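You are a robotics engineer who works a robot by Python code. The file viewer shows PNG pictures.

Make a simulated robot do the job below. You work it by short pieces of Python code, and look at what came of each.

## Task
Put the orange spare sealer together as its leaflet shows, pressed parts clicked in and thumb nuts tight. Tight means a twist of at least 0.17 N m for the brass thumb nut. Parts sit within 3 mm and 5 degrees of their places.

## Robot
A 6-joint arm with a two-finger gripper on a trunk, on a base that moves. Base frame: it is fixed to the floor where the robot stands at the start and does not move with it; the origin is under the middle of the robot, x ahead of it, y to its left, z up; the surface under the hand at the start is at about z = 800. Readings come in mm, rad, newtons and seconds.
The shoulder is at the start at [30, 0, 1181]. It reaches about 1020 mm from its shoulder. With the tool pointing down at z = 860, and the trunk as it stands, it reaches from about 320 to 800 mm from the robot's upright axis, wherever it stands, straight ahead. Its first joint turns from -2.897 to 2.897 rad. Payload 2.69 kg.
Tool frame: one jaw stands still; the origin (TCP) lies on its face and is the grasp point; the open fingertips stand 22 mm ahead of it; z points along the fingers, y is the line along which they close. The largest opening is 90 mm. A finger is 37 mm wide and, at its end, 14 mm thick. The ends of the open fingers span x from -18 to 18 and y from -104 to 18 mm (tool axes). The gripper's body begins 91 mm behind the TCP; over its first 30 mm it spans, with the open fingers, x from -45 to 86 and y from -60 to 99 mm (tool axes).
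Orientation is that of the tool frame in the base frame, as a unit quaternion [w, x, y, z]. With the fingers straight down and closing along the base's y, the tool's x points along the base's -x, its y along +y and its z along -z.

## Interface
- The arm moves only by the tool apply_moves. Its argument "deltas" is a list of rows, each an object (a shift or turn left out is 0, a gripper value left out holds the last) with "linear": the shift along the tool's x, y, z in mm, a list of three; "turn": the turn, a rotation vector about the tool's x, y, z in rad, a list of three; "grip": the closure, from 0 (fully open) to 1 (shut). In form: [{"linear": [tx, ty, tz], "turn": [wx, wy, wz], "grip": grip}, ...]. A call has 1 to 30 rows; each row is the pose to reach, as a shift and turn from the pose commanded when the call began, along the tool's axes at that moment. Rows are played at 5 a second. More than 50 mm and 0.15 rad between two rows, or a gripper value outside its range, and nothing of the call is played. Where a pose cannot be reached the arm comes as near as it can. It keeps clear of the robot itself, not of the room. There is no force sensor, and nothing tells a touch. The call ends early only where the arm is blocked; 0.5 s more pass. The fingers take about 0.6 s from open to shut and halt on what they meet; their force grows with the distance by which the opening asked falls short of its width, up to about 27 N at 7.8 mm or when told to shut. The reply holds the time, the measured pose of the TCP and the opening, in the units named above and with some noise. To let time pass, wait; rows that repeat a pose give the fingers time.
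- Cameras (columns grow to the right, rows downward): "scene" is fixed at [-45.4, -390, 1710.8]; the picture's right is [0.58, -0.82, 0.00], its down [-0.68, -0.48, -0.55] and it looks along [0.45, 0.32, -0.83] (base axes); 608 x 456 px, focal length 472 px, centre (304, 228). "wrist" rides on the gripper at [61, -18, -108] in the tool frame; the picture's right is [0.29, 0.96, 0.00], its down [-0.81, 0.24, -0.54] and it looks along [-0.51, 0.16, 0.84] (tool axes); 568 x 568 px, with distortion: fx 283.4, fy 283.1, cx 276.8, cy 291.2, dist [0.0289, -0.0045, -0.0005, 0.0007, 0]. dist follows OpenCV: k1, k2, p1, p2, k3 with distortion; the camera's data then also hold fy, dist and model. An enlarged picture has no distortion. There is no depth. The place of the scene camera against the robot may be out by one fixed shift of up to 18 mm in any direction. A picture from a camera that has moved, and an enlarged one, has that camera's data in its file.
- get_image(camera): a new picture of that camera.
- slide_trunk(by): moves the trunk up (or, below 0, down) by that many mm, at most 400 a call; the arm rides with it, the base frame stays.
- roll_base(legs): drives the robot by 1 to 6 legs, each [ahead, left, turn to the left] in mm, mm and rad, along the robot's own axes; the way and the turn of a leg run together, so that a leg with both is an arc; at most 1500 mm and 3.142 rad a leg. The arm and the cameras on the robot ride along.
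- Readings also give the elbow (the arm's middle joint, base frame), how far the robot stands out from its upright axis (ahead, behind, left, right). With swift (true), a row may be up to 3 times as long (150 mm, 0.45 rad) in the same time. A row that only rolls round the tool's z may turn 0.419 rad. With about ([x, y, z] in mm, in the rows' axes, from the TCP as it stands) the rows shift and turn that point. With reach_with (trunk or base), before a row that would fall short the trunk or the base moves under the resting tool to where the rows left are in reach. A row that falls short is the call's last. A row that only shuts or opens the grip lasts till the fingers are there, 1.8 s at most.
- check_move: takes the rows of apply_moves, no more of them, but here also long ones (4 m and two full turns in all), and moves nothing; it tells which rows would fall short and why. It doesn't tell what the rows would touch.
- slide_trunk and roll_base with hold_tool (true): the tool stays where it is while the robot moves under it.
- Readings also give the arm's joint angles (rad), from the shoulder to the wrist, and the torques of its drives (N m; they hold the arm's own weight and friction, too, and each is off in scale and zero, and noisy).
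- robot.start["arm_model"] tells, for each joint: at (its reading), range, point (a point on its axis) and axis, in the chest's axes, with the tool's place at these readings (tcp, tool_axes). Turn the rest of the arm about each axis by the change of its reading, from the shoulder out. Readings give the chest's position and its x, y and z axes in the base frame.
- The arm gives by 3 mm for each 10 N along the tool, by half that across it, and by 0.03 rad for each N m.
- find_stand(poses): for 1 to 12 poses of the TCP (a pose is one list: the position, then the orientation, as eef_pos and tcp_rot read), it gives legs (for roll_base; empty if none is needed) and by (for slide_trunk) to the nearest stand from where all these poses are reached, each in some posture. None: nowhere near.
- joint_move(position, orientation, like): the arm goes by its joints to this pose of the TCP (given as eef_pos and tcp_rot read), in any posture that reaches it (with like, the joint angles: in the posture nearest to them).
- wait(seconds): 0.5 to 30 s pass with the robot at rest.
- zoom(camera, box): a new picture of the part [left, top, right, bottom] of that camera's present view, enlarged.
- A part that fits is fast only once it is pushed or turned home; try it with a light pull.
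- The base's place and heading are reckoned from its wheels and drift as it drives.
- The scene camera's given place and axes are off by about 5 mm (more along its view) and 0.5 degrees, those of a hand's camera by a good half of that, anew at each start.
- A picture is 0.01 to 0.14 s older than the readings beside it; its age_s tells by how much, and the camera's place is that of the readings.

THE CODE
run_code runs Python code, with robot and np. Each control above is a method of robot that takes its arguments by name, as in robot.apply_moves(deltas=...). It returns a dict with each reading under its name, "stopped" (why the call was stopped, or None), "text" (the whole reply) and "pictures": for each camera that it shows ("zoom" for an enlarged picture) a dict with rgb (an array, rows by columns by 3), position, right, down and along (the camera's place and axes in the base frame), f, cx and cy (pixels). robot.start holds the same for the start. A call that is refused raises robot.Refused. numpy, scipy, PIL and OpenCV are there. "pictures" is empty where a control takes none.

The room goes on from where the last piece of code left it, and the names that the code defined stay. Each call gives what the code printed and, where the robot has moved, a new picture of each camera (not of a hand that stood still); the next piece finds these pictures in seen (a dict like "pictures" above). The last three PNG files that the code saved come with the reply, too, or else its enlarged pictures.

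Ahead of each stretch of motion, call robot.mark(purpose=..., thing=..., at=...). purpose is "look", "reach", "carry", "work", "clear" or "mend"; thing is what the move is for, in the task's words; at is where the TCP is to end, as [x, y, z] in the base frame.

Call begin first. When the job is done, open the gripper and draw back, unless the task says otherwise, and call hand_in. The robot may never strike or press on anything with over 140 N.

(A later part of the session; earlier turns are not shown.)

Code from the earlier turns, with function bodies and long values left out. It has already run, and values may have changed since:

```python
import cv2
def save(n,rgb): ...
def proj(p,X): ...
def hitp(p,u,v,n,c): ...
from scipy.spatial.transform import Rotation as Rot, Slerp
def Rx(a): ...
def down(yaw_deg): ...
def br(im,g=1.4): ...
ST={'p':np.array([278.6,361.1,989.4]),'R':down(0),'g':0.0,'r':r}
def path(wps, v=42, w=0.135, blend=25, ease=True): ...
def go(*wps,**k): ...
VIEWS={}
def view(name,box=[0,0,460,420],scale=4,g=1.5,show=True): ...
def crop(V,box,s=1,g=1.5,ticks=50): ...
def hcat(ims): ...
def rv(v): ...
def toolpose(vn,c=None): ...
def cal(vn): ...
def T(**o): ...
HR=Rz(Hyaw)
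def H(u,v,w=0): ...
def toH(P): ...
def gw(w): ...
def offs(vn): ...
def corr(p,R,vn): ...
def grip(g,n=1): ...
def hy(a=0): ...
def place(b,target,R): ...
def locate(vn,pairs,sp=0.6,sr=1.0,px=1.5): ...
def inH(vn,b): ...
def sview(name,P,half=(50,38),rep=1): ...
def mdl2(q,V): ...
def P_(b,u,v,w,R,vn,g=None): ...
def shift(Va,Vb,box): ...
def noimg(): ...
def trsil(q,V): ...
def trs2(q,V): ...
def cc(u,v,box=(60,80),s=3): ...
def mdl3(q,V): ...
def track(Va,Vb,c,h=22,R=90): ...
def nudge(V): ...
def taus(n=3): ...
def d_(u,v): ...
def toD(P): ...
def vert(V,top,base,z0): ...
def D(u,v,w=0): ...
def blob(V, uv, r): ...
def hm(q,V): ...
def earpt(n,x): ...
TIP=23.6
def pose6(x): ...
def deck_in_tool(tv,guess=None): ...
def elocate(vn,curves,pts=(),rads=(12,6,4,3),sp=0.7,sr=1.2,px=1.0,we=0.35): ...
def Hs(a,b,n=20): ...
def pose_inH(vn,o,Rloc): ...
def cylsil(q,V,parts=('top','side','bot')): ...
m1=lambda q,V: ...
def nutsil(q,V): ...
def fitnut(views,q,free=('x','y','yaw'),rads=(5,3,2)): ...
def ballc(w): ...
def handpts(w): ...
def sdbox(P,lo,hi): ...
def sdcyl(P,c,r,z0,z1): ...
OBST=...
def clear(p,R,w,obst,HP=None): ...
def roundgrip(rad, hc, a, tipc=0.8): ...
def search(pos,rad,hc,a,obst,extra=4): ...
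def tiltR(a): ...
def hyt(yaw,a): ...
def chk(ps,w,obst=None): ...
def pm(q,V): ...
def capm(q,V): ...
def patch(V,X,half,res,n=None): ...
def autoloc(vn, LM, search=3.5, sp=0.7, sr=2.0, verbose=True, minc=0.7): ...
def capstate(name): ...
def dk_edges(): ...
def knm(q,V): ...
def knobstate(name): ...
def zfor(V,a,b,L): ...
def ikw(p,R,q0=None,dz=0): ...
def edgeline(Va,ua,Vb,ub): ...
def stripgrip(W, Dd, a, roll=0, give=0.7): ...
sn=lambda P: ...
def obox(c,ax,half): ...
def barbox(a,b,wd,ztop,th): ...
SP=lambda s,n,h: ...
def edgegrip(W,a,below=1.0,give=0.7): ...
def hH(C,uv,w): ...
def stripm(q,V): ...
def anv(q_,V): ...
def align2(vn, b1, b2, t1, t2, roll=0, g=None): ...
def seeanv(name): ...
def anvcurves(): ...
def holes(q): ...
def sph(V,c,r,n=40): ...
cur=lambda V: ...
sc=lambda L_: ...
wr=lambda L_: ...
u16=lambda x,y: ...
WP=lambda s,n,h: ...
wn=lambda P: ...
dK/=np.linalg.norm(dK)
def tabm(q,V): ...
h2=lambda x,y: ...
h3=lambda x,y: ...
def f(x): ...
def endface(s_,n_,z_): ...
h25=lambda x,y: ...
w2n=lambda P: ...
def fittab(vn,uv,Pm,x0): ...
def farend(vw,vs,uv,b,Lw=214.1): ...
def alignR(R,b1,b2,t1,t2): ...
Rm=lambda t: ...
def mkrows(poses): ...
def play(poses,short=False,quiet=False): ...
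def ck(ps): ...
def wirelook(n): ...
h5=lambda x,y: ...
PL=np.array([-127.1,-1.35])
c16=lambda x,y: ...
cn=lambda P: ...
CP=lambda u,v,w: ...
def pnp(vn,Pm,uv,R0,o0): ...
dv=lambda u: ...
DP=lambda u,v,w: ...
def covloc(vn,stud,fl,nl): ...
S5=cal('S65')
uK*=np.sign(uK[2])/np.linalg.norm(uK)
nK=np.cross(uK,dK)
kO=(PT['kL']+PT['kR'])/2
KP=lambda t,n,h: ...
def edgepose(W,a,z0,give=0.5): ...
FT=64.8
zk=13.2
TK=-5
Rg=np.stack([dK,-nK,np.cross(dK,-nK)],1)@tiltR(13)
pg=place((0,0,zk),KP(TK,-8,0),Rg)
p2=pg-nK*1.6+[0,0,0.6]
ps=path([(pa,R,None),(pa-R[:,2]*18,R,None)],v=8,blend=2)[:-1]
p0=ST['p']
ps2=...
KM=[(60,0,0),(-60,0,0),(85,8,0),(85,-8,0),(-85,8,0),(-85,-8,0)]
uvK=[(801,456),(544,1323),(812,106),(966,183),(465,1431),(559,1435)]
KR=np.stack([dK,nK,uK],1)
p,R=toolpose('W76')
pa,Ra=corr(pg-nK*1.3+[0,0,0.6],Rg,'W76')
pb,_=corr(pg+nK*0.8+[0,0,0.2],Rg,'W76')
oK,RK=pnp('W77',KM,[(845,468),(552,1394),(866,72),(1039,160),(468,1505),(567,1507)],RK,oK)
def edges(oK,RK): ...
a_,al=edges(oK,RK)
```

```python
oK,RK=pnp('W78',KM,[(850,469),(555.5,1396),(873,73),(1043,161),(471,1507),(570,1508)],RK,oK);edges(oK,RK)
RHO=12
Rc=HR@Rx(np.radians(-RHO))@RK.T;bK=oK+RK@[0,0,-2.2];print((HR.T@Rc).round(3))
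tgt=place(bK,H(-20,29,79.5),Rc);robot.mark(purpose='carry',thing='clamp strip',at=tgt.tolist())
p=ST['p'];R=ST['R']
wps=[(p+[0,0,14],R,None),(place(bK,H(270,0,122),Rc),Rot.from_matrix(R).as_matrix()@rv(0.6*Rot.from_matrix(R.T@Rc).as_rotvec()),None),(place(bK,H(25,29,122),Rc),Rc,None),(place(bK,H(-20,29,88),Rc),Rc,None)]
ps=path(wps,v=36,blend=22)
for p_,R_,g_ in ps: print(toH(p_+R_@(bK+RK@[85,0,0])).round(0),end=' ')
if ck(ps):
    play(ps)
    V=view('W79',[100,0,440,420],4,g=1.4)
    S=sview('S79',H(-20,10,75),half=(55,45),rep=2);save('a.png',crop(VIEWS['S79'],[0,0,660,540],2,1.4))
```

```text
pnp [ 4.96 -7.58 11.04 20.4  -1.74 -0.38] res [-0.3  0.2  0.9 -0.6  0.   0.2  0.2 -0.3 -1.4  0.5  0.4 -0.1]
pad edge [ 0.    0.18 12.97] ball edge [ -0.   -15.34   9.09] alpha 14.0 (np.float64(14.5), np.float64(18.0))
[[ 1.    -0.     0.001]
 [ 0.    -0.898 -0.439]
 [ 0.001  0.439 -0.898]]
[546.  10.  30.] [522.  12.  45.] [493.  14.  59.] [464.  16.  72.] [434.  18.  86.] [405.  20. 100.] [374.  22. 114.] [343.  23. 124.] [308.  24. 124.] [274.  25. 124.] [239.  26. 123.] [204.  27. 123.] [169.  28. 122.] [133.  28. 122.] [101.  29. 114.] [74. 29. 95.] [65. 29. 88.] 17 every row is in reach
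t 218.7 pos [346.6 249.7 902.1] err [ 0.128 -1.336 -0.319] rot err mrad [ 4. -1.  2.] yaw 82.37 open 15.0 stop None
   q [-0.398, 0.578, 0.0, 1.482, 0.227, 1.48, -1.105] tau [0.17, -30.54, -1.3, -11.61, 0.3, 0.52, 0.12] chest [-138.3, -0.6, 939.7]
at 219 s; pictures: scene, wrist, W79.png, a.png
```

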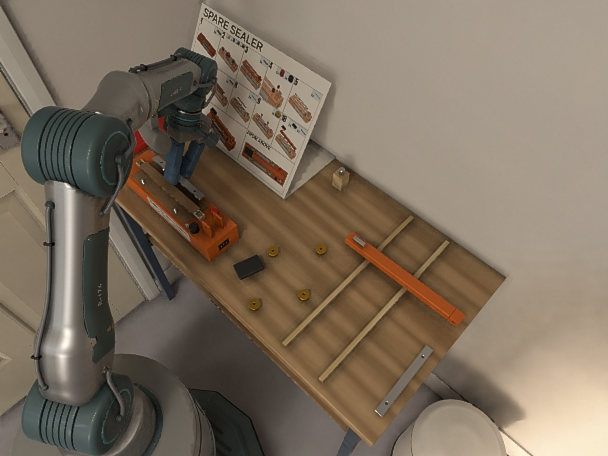

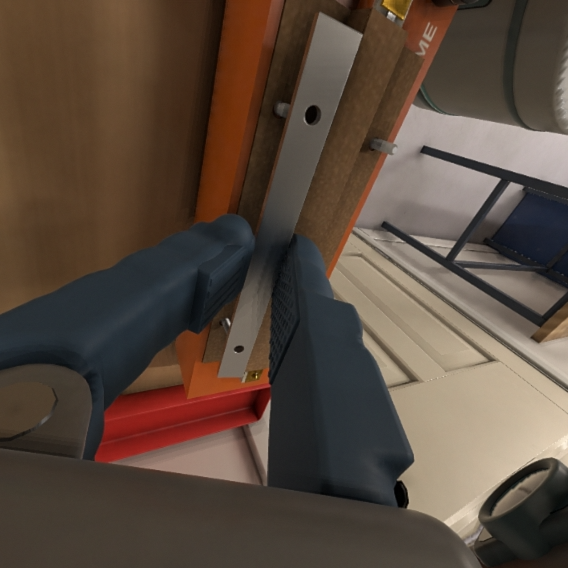

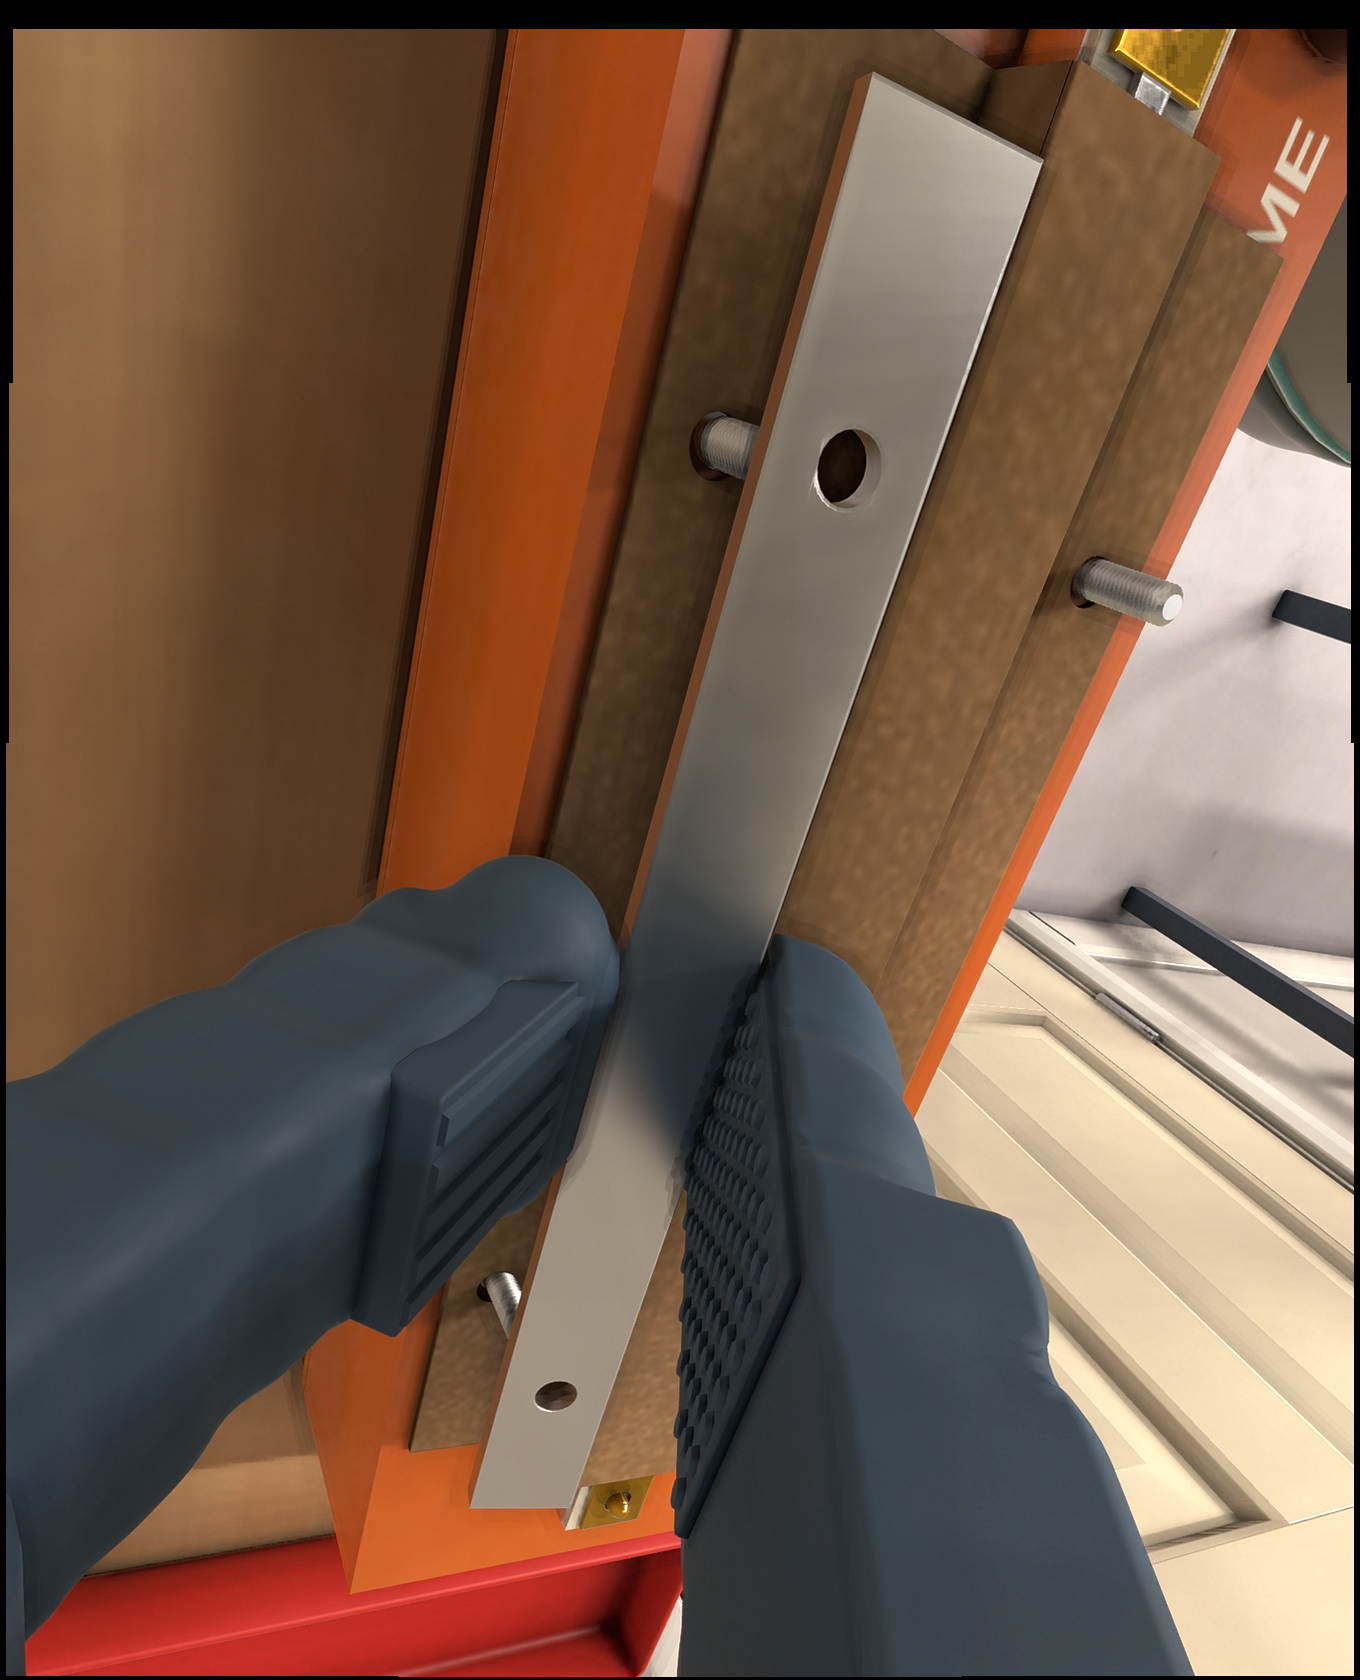

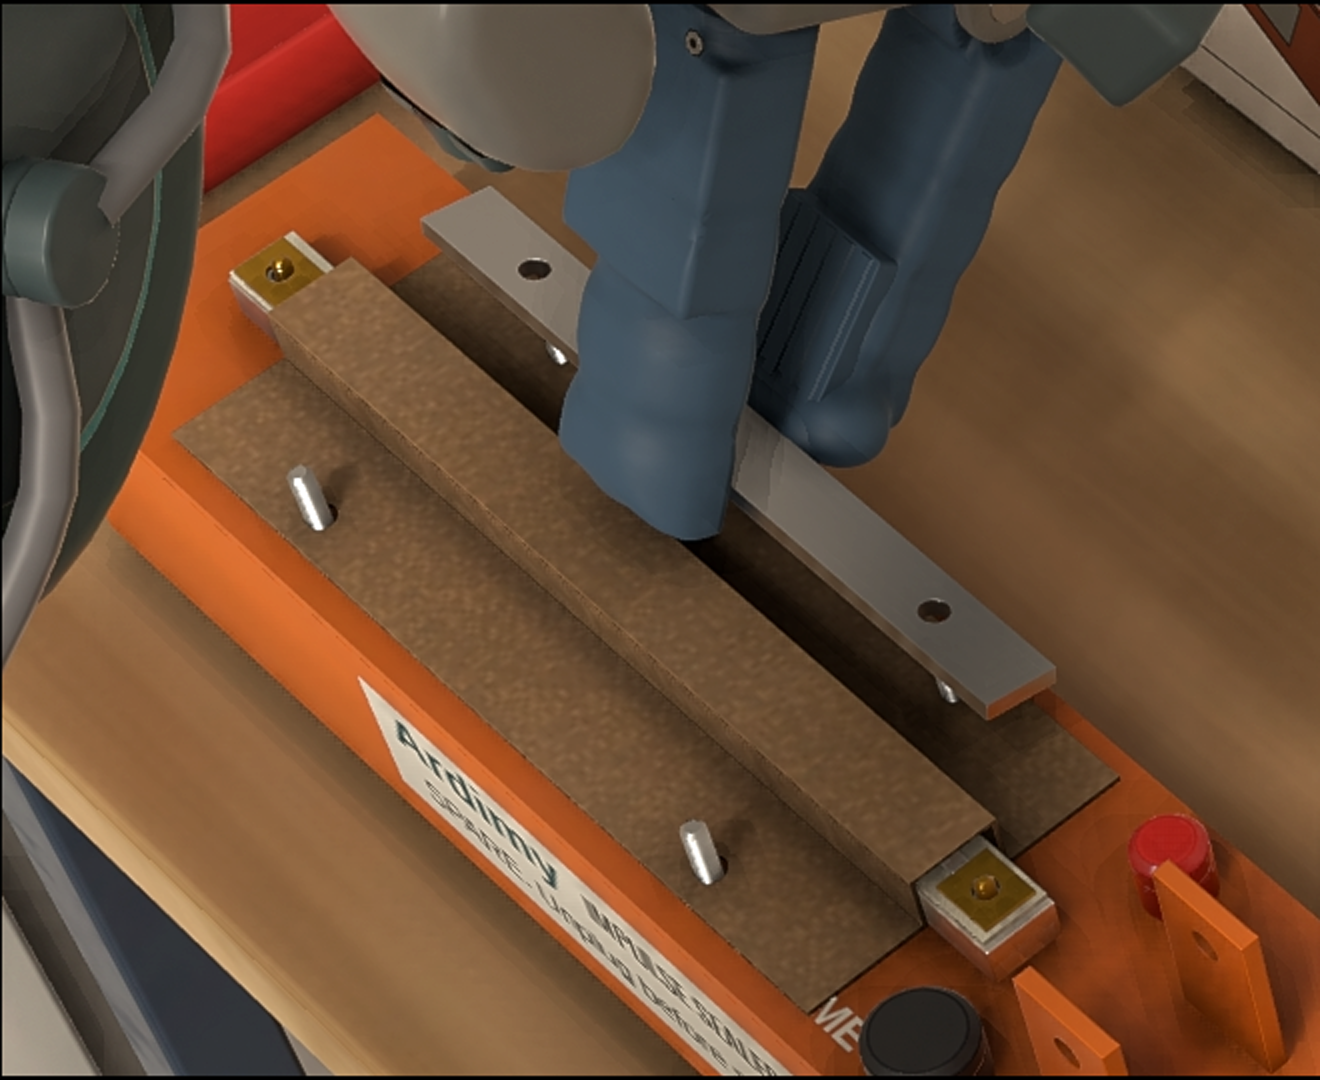

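```python
locate('W79',[(H(40,-29,79),(1172,607)),(DP(-160,42.5,63.3),(351,1593)),(H(*PL,79),(622,1508)),(H(40,29,FT),(721,441)),(H(-80,29,FT),(499,1285))],sp=1.2,sr=2)
def kholes(vn,h=-2.2): return [inH(vn,oK+RK@[t,0,h]).round(2) for t in (60,-60)]
print(kholes('W79'),kholes('W79',0),offs('W79')[0])
S=cal('S79');SOFF={}
for st,uv5 in (((40,-29),(573,659)),((40,29),(822,477)),((-80,-29),(180,303)),((-80,29),(427,137))): SOFF[st]=np.array(h2(*uv5))-proj(S5,H(*st,79))
for st,uv_,t in (((40,29),(934,611),60),((-80,29),(534,269),-60)):
    P,res=T(W79=(850,469) if t>0 else (555.5,1396),S79=np.array(h2(*uv_))-SOFF[st]);print(toH(P),res)
C=cal('W79');print([hH(C,uv_,FT+13) for uv_ in [(1075,60),(1220,157)]],hH(C,(1283,259),FT),hH(C,(410,1451),FT))
print(toH(T(W79=(1075,60),S79=h2(995,821))[0]),toH(T(W79=(1220,157),S79=h2(911,884))[0]),toH(T(W79=(1283,259),S79=h2(812,1012))[0]))
```

```text
view corr [-0.925  0.125  0.531  4.726 -0.879  1.377] res px [-2.5 -1.   1.9  0.8  1.   3.7  1.5  0.1 -1.7 -1.7]
[array([41.33, 27.9 , 87.8 ]), array([-78.66,  27.65,  88.69])] [array([41.35, 28.36, 89.95]), array([-78.65,  28.1 ,  90.84])] [-1.435 -1.267  0.28 ]
[41.34  28.778 90.704] [0.02 0.02]
[-78.477  28.394  91.156] [0.05 0.05]
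[array([76.96, 11.39, 77.8 ]), array([77.23, -9.09, 77.8 ])] [ 77.22 -35.96  64.8 ] [-118.55   36.95   64.8 ]
[77.137 11.094 77.335] [77.324 -8.795 77.926] [ 77.476 -35.314  65.004]
at 219 s; pictures: none, as the robot has not moved
```

```python
k1,k2_=oK+RK@[60,0,-2.2],oK+RK@[-60,0,-2.2]
go(align2('W79',k1,k2_,(40,28.85,81.2),(-80,28.85,81.2)),v=5)
V=view('W80',[100,0,440,420],4,g=1.4)
S=sview('S80',H(-20,10,75),half=(55,45),rep=2);save('a.png',crop(VIEWS['S80'],[180,50,560,400],3.5,1.4))
```

```text
t 219.5 pos [347.1 251.5 895.8] err [-0.646 -0.825  0.462] rot err mrad [-3.  1.  5.] yaw 81.99 open 15.0 stop None
   q [-0.403, 0.592, 0.0, 1.475, 0.22, 1.478, -1.096] tau [0.87, -31.17, -1.31, -11.59, 0.35, 0.46, 0.11] chest [-138.2, -0.4, 939.7]
at 220 s; pictures: scene, wrist, W80.png, a.png
```

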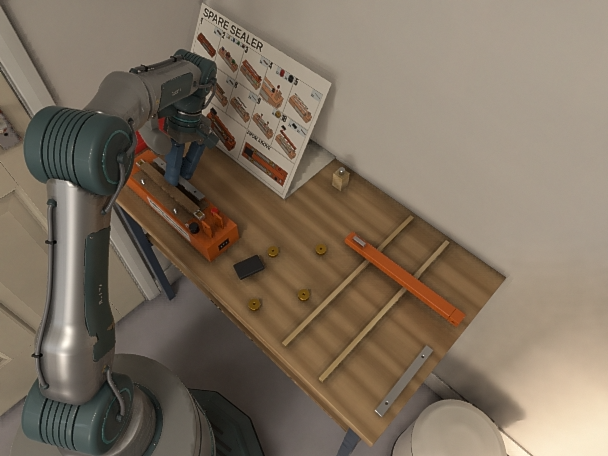

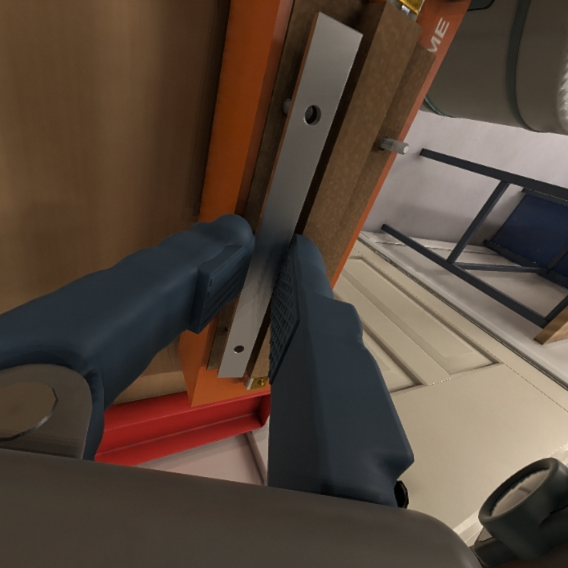

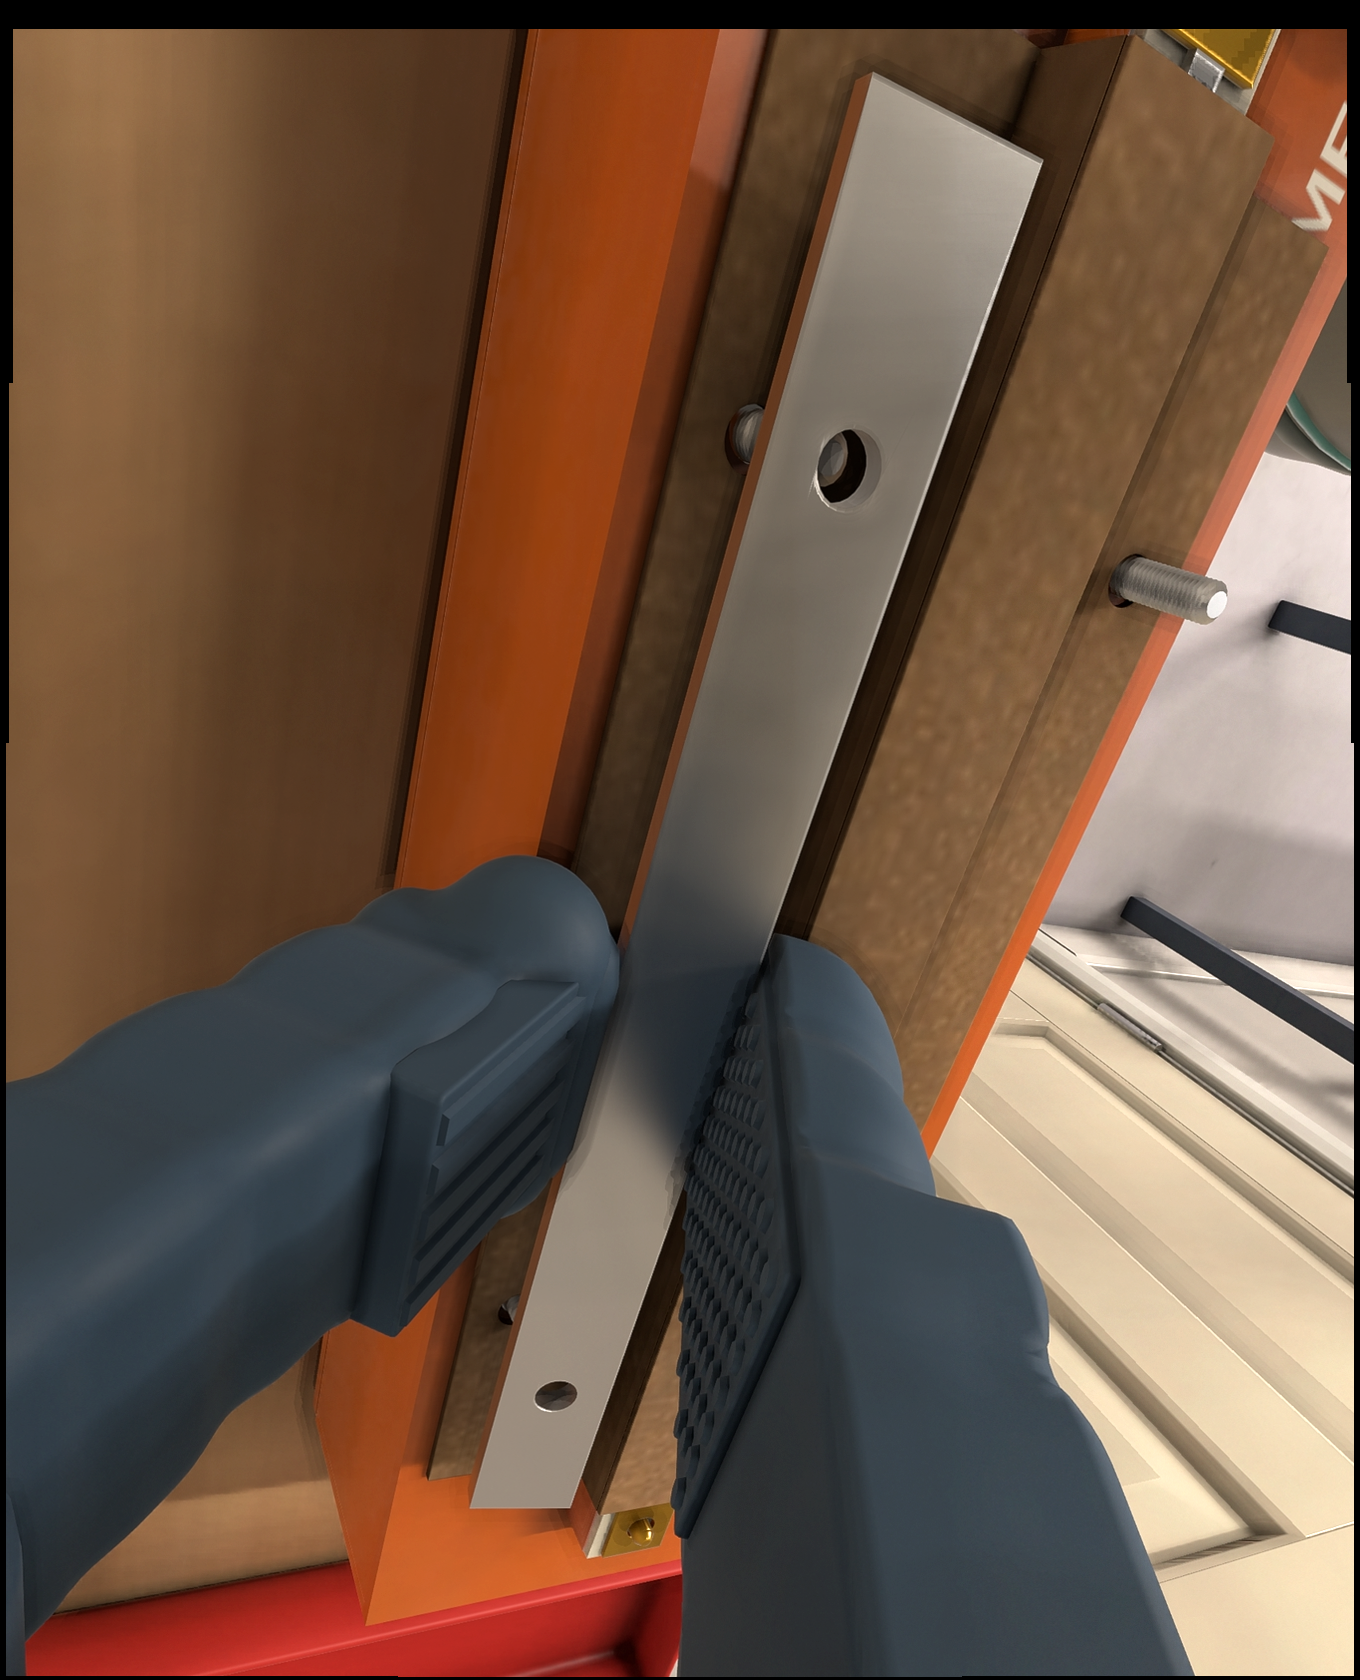

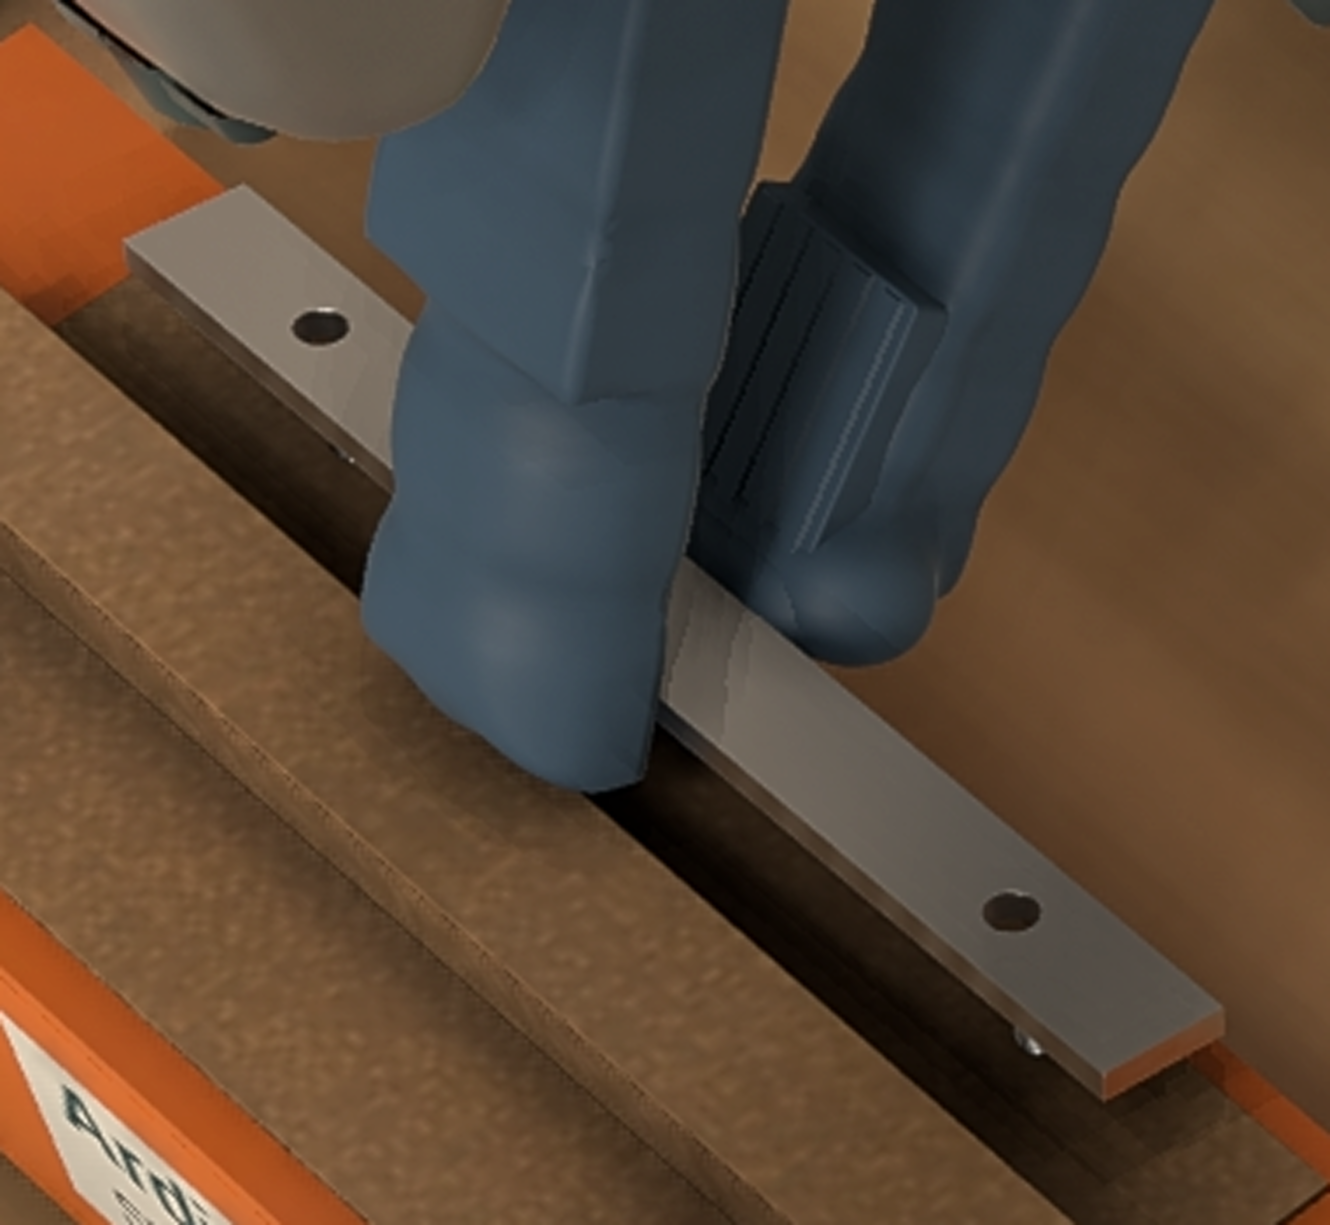

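```python
locate('W80',[(H(40,-29,79),(1217,604)),(DP(-160,42.5,63.3),(366,1626)),(H(*PL,79),(646,1535)),(H(40,29,79),(831,459))],sp=1.2,sr=2)
print(kholes('W80',-3),kholes('W80',0),offs('W80')[0])
c35=lambda x,y:np.array([(x+.5)/3.5-.5+180,(y+.5)/3.5-.5+50])
for st,uv_,t in (((40,29),(1011,912),60),((-80,29),(321,327),-60)):
    P,res=T(W80=(850,469) if t>0 else (555.5,1396),S80=c35(*uv_)-SOFF[st]);print(toH(P),res)
OBST['hat']=lambda Q:sdbox(Q,(-118.6,-9.7,63),(77.4,10.7,77.6))
p,R=toolpose('W80');P,r=handpts(15);Q=P@(HR.T@R).T+toH(p);print((OBST['hat'](Q)-r).min())
```

```text
view corr [-0.86  -0.19   0.242  4.1    0.182  3.674] res px [-1.4  1.6  3.  -0.9  1.   3.4 -0.5 -2.3]
[array([39.46, 29.37, 81.6 ]), array([-80.53,  28.84,  80.76])] [array([39.44, 30.  , 84.54]), array([-80.56,  29.47,  83.69])] [-0.914 -0.688  1.009]
[39.348 29.991 84.746] [0.15 0.15]
[-80.327  29.676  83.788] [0.16 0.16]
1.444435668387551
at 220 s; pictures: none, as the robot has not moved
```

```python
k1,k2_=oK+RK@[60,0,-3],oK+RK@[-60,0,-3]
go(align2('W80',k1,k2_,(40,29,79.5),(-80,29,79.5)),v=2.5)
V=view('W81',[100,0,440,420],4,g=1.4,show=False)
save('a.png',hcat([crop(V,[700,350,1300,700],2,1.6),crop(V,[330,1280,700,1660],1.6,1.6)]))
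```

```text
t 220.2 pos [345.9 250.5 893.6] err [-1.675 -1.198 -0.094] rot err mrad [-1. -4.  0.] yaw 81.73 open 15.0 stop None
   q [-0.4, 0.585, 0.0, 1.489, 0.227, 1.461, -1.096] tau [0.55, -30.68, -1.23, -11.42, 0.39, 0.46, 0.15] chest [-138.4, -0.6, 939.7]
at 220 s; pictures: scene, wrist, a.png
```

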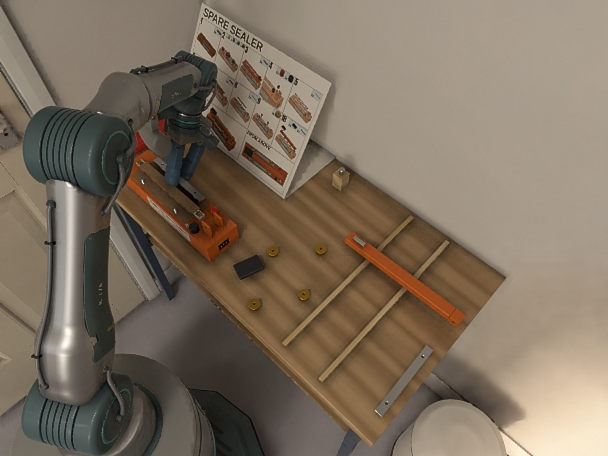

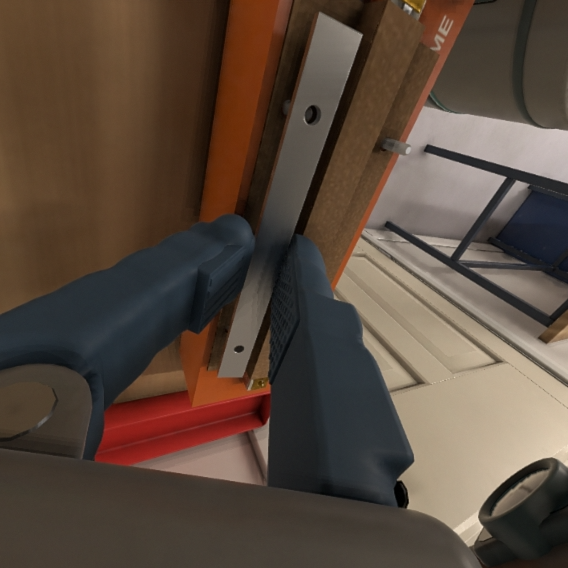

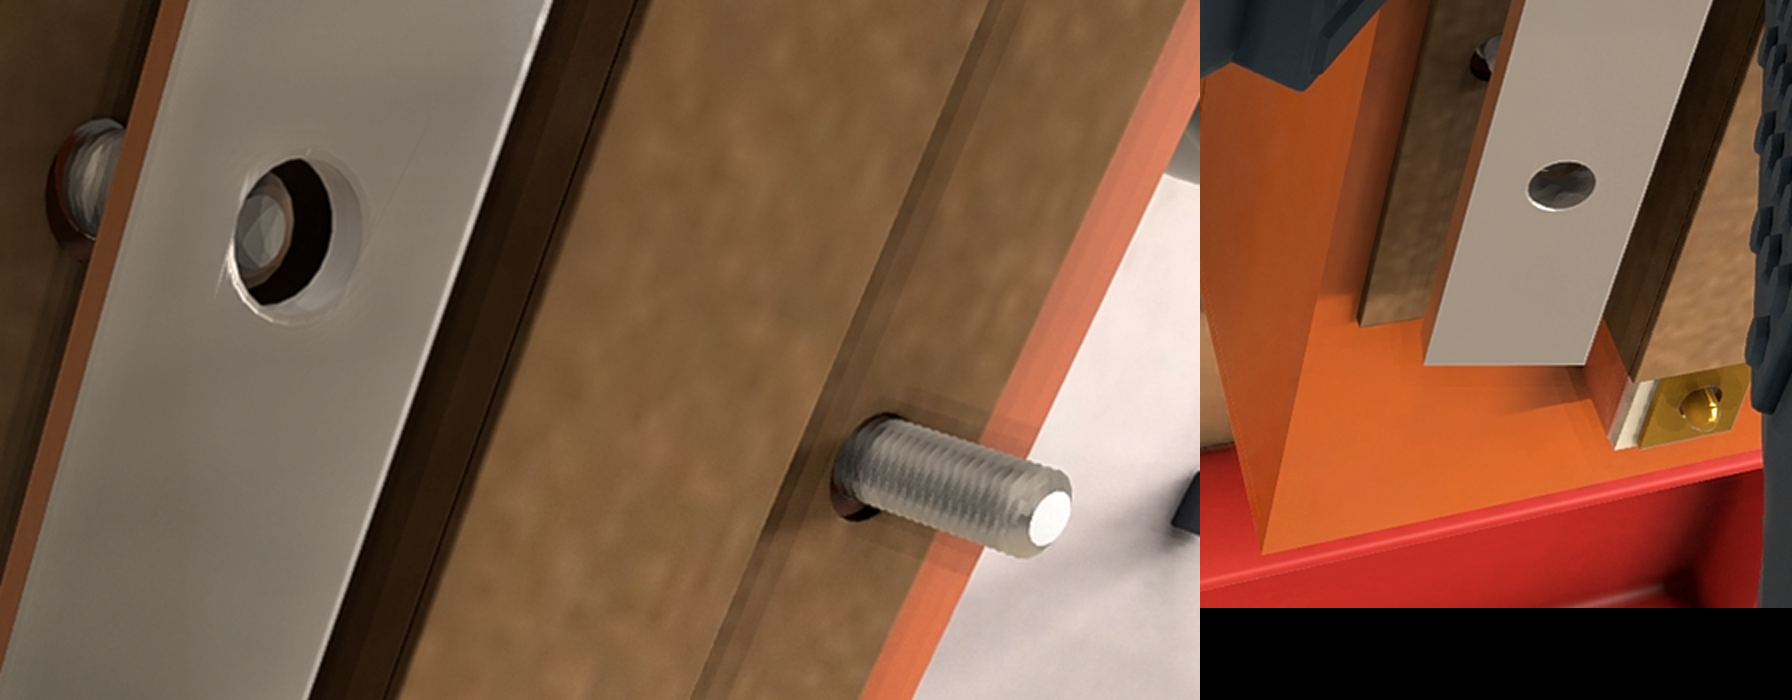

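```python
a2=lambda x,y:((x+.5)/2-.5+700,(y+.5)/2-.5+350);b2=lambda x,y:((x-1200+.5)/1.6-.5+330,(y+.5)/1.6-.5+1280)
locate('W81',[(H(40,-29,79),a2(1050,518)),(DP(-160,42.5,63.3),b2(1263,553)),(H(*PL,79),b2(1707,416)),(H(40,29,79),a2(263,231))],sp=1.2,sr=2)
print(kholes('W81',-4),kholes('W81',0),offs('W81')[0])
p,R=toolpose('W81');P,r=handpts(15);Q=P@(HR.T@R).T+toH(p);print((OBST['hat'](Q)-r).min())
```

```text
view corr [-0.071 -0.608  0.439  4.596 -0.023  5.142] res px [-0.9  1.1  1.9 -0.1  1.5  1.6 -0.8 -1.7]
[array([40.04, 28.17, 78.62]), array([-79.96,  28.47,  79.03])] [array([40.06, 28.99, 82.54]), array([-79.94,  29.29,  82.95])] [-1.473 -0.71   1.323]
0.17021669553571783
at 220 s; pictures: none, as the robot has not moved
```

```python
robot.mark(purpose='clear',thing='clamp strip',at=ST['p'].tolist())
grip(gw(20))
V=view('W82',[100,0,440,420],4,g=1.4,show=False);save('b.png',cv2.resize(br(V['rgb'],1.5),None,fx=0.7,fy=0.7))
S=sview('S82',H(-20,10,75),half=(55,45),rep=2);save('a.png',crop(VIEWS['S82'],[180,50,600,430],3,1.4))
```

```text
t 220.9 pos [347.7 251.3 893.4] err [ 0.125 -0.398 -0.294] rot err mrad [ 0.  0. -2.] yaw 81.65 open 19.5 stop None
at 221 s; pictures: scene, wrist, b.png, a.png
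```

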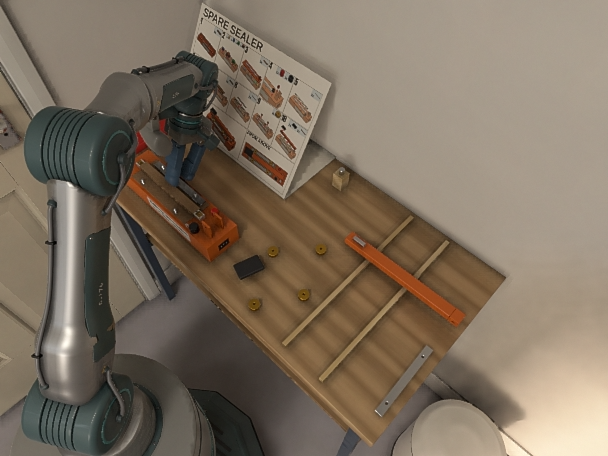

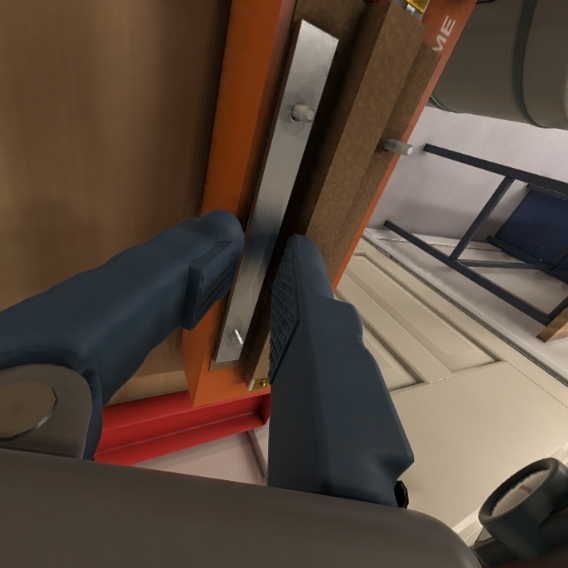

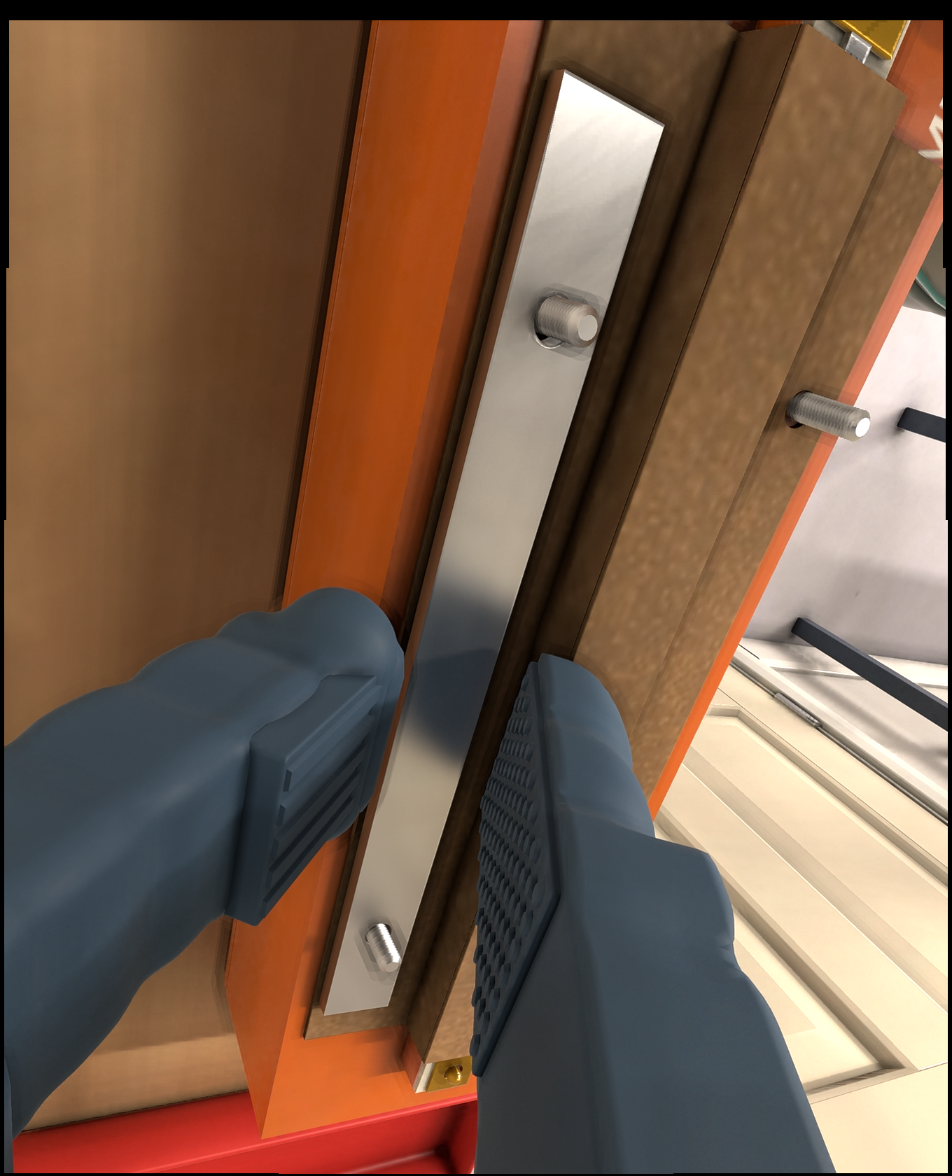

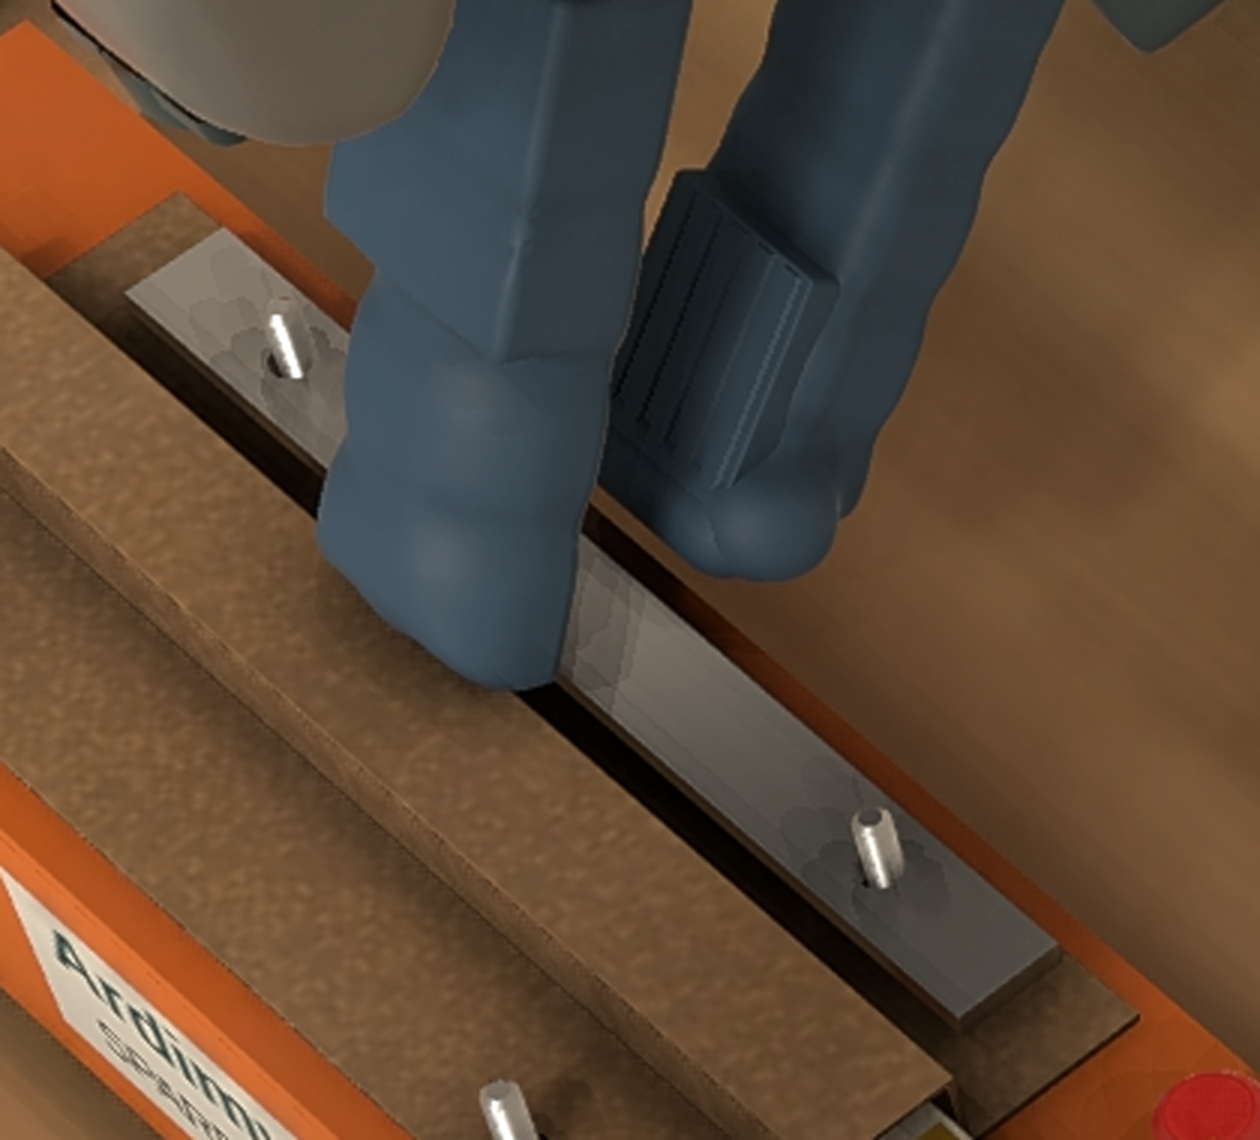

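```python
S=sview('S83',(255,-395,803),half=(50,55),rep=3);save('a.png',crop(VIEWS['S83'],[0,0,600,660],2,1.3))
for nm,uu in (('left end',-83),('right end',43)):
    Rr=hy(-90)@tiltR(26);pp=place((0,-8,13),H(uu,-29,80),Rr);print(nm,pp.round(0),ikw(pp,Rr,[-0.6,0.3,0,2,-0.4,0.6,2.6]))
for yw in (-6.5,173.5):
    Rr=down(yw)@tiltR(13);print(yw,ikw(np.array([119,-379,815]),Rr))
Rr=down(-96.5);print(ikw(np.array([365,-407,825]),Rr),ikw(np.array([270,-396,825]),Rr))
```

```text
left end [300. 316. 894.] (array([-0.82,  0.26,  0.  ,  2.02, -0.61,  0.68,  2.97]), np.float64(0.0))
right end [283. 191. 894.] (array([-0.62,  0.06,  0.  ,  2.29, -0.63,  0.54,  2.83]), np.float64(0.0))
-6.5 (array([ 1.09,  0.42,  0.  ,  1.98,  0.15,  0.94, -1.08]), np.float64(0.0))
173.5 (array([ 0.94,  0.26,  0.  ,  2.23, -0.33,  0.5 ,  2.59]), np.float64(0.0))
(array([ 0.7 ,  0.68,  0.  ,  1.45, -0.  ,  1.01,  0.98]), np.float64(0.0)) (array([ 0.8 ,  0.52,  0.  ,  1.75, -0.  ,  0.87,  0.89]), np.float64(0.0))
at 221 s; pictures: a.png
```

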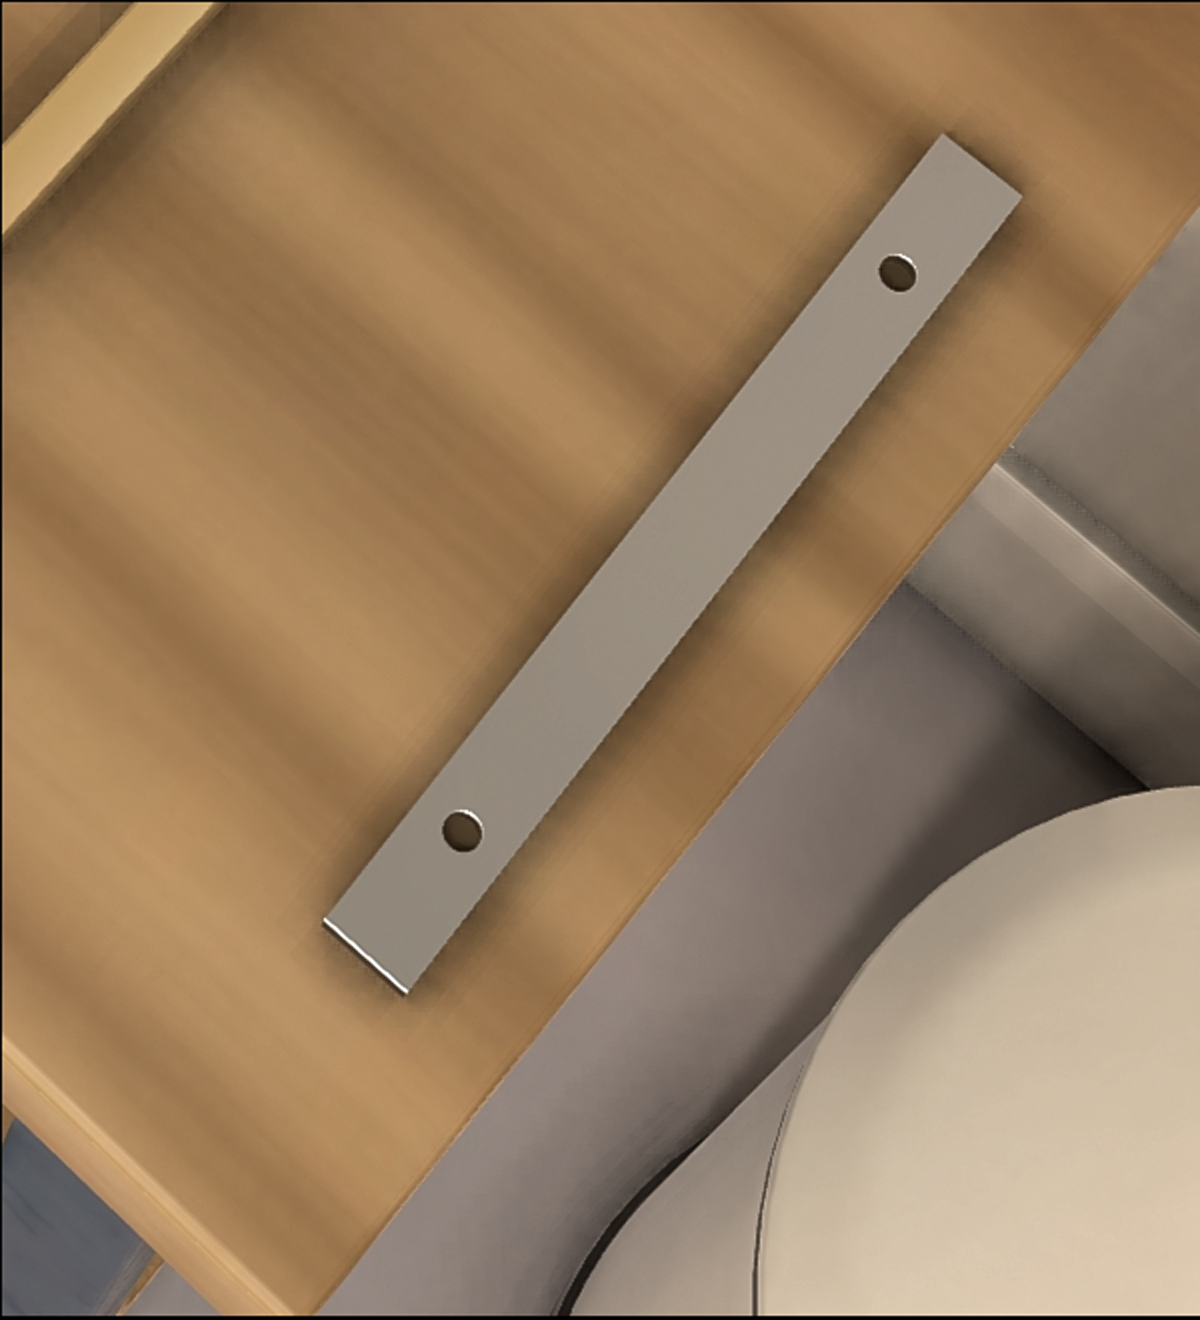

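```python
import inspect
from PIL import Image
a=robot.zoom(camera='scene',box=[0,0,608,456])['pictures']['zoom'];print(a['rgb'].shape)
Image.fromarray(a['rgb']).resize((1216,912),Image.LANCZOS).save('sc.png')
a=robot.get_image(camera='wrist')['pictures']['wrist']
Image.fromarray(a['rgb']).resize((1136,1136),Image.LANCZOS).save('wr.png')
```

```text
(456, 608, 3)
at 221 s; pictures: sc.png, wr.png
```

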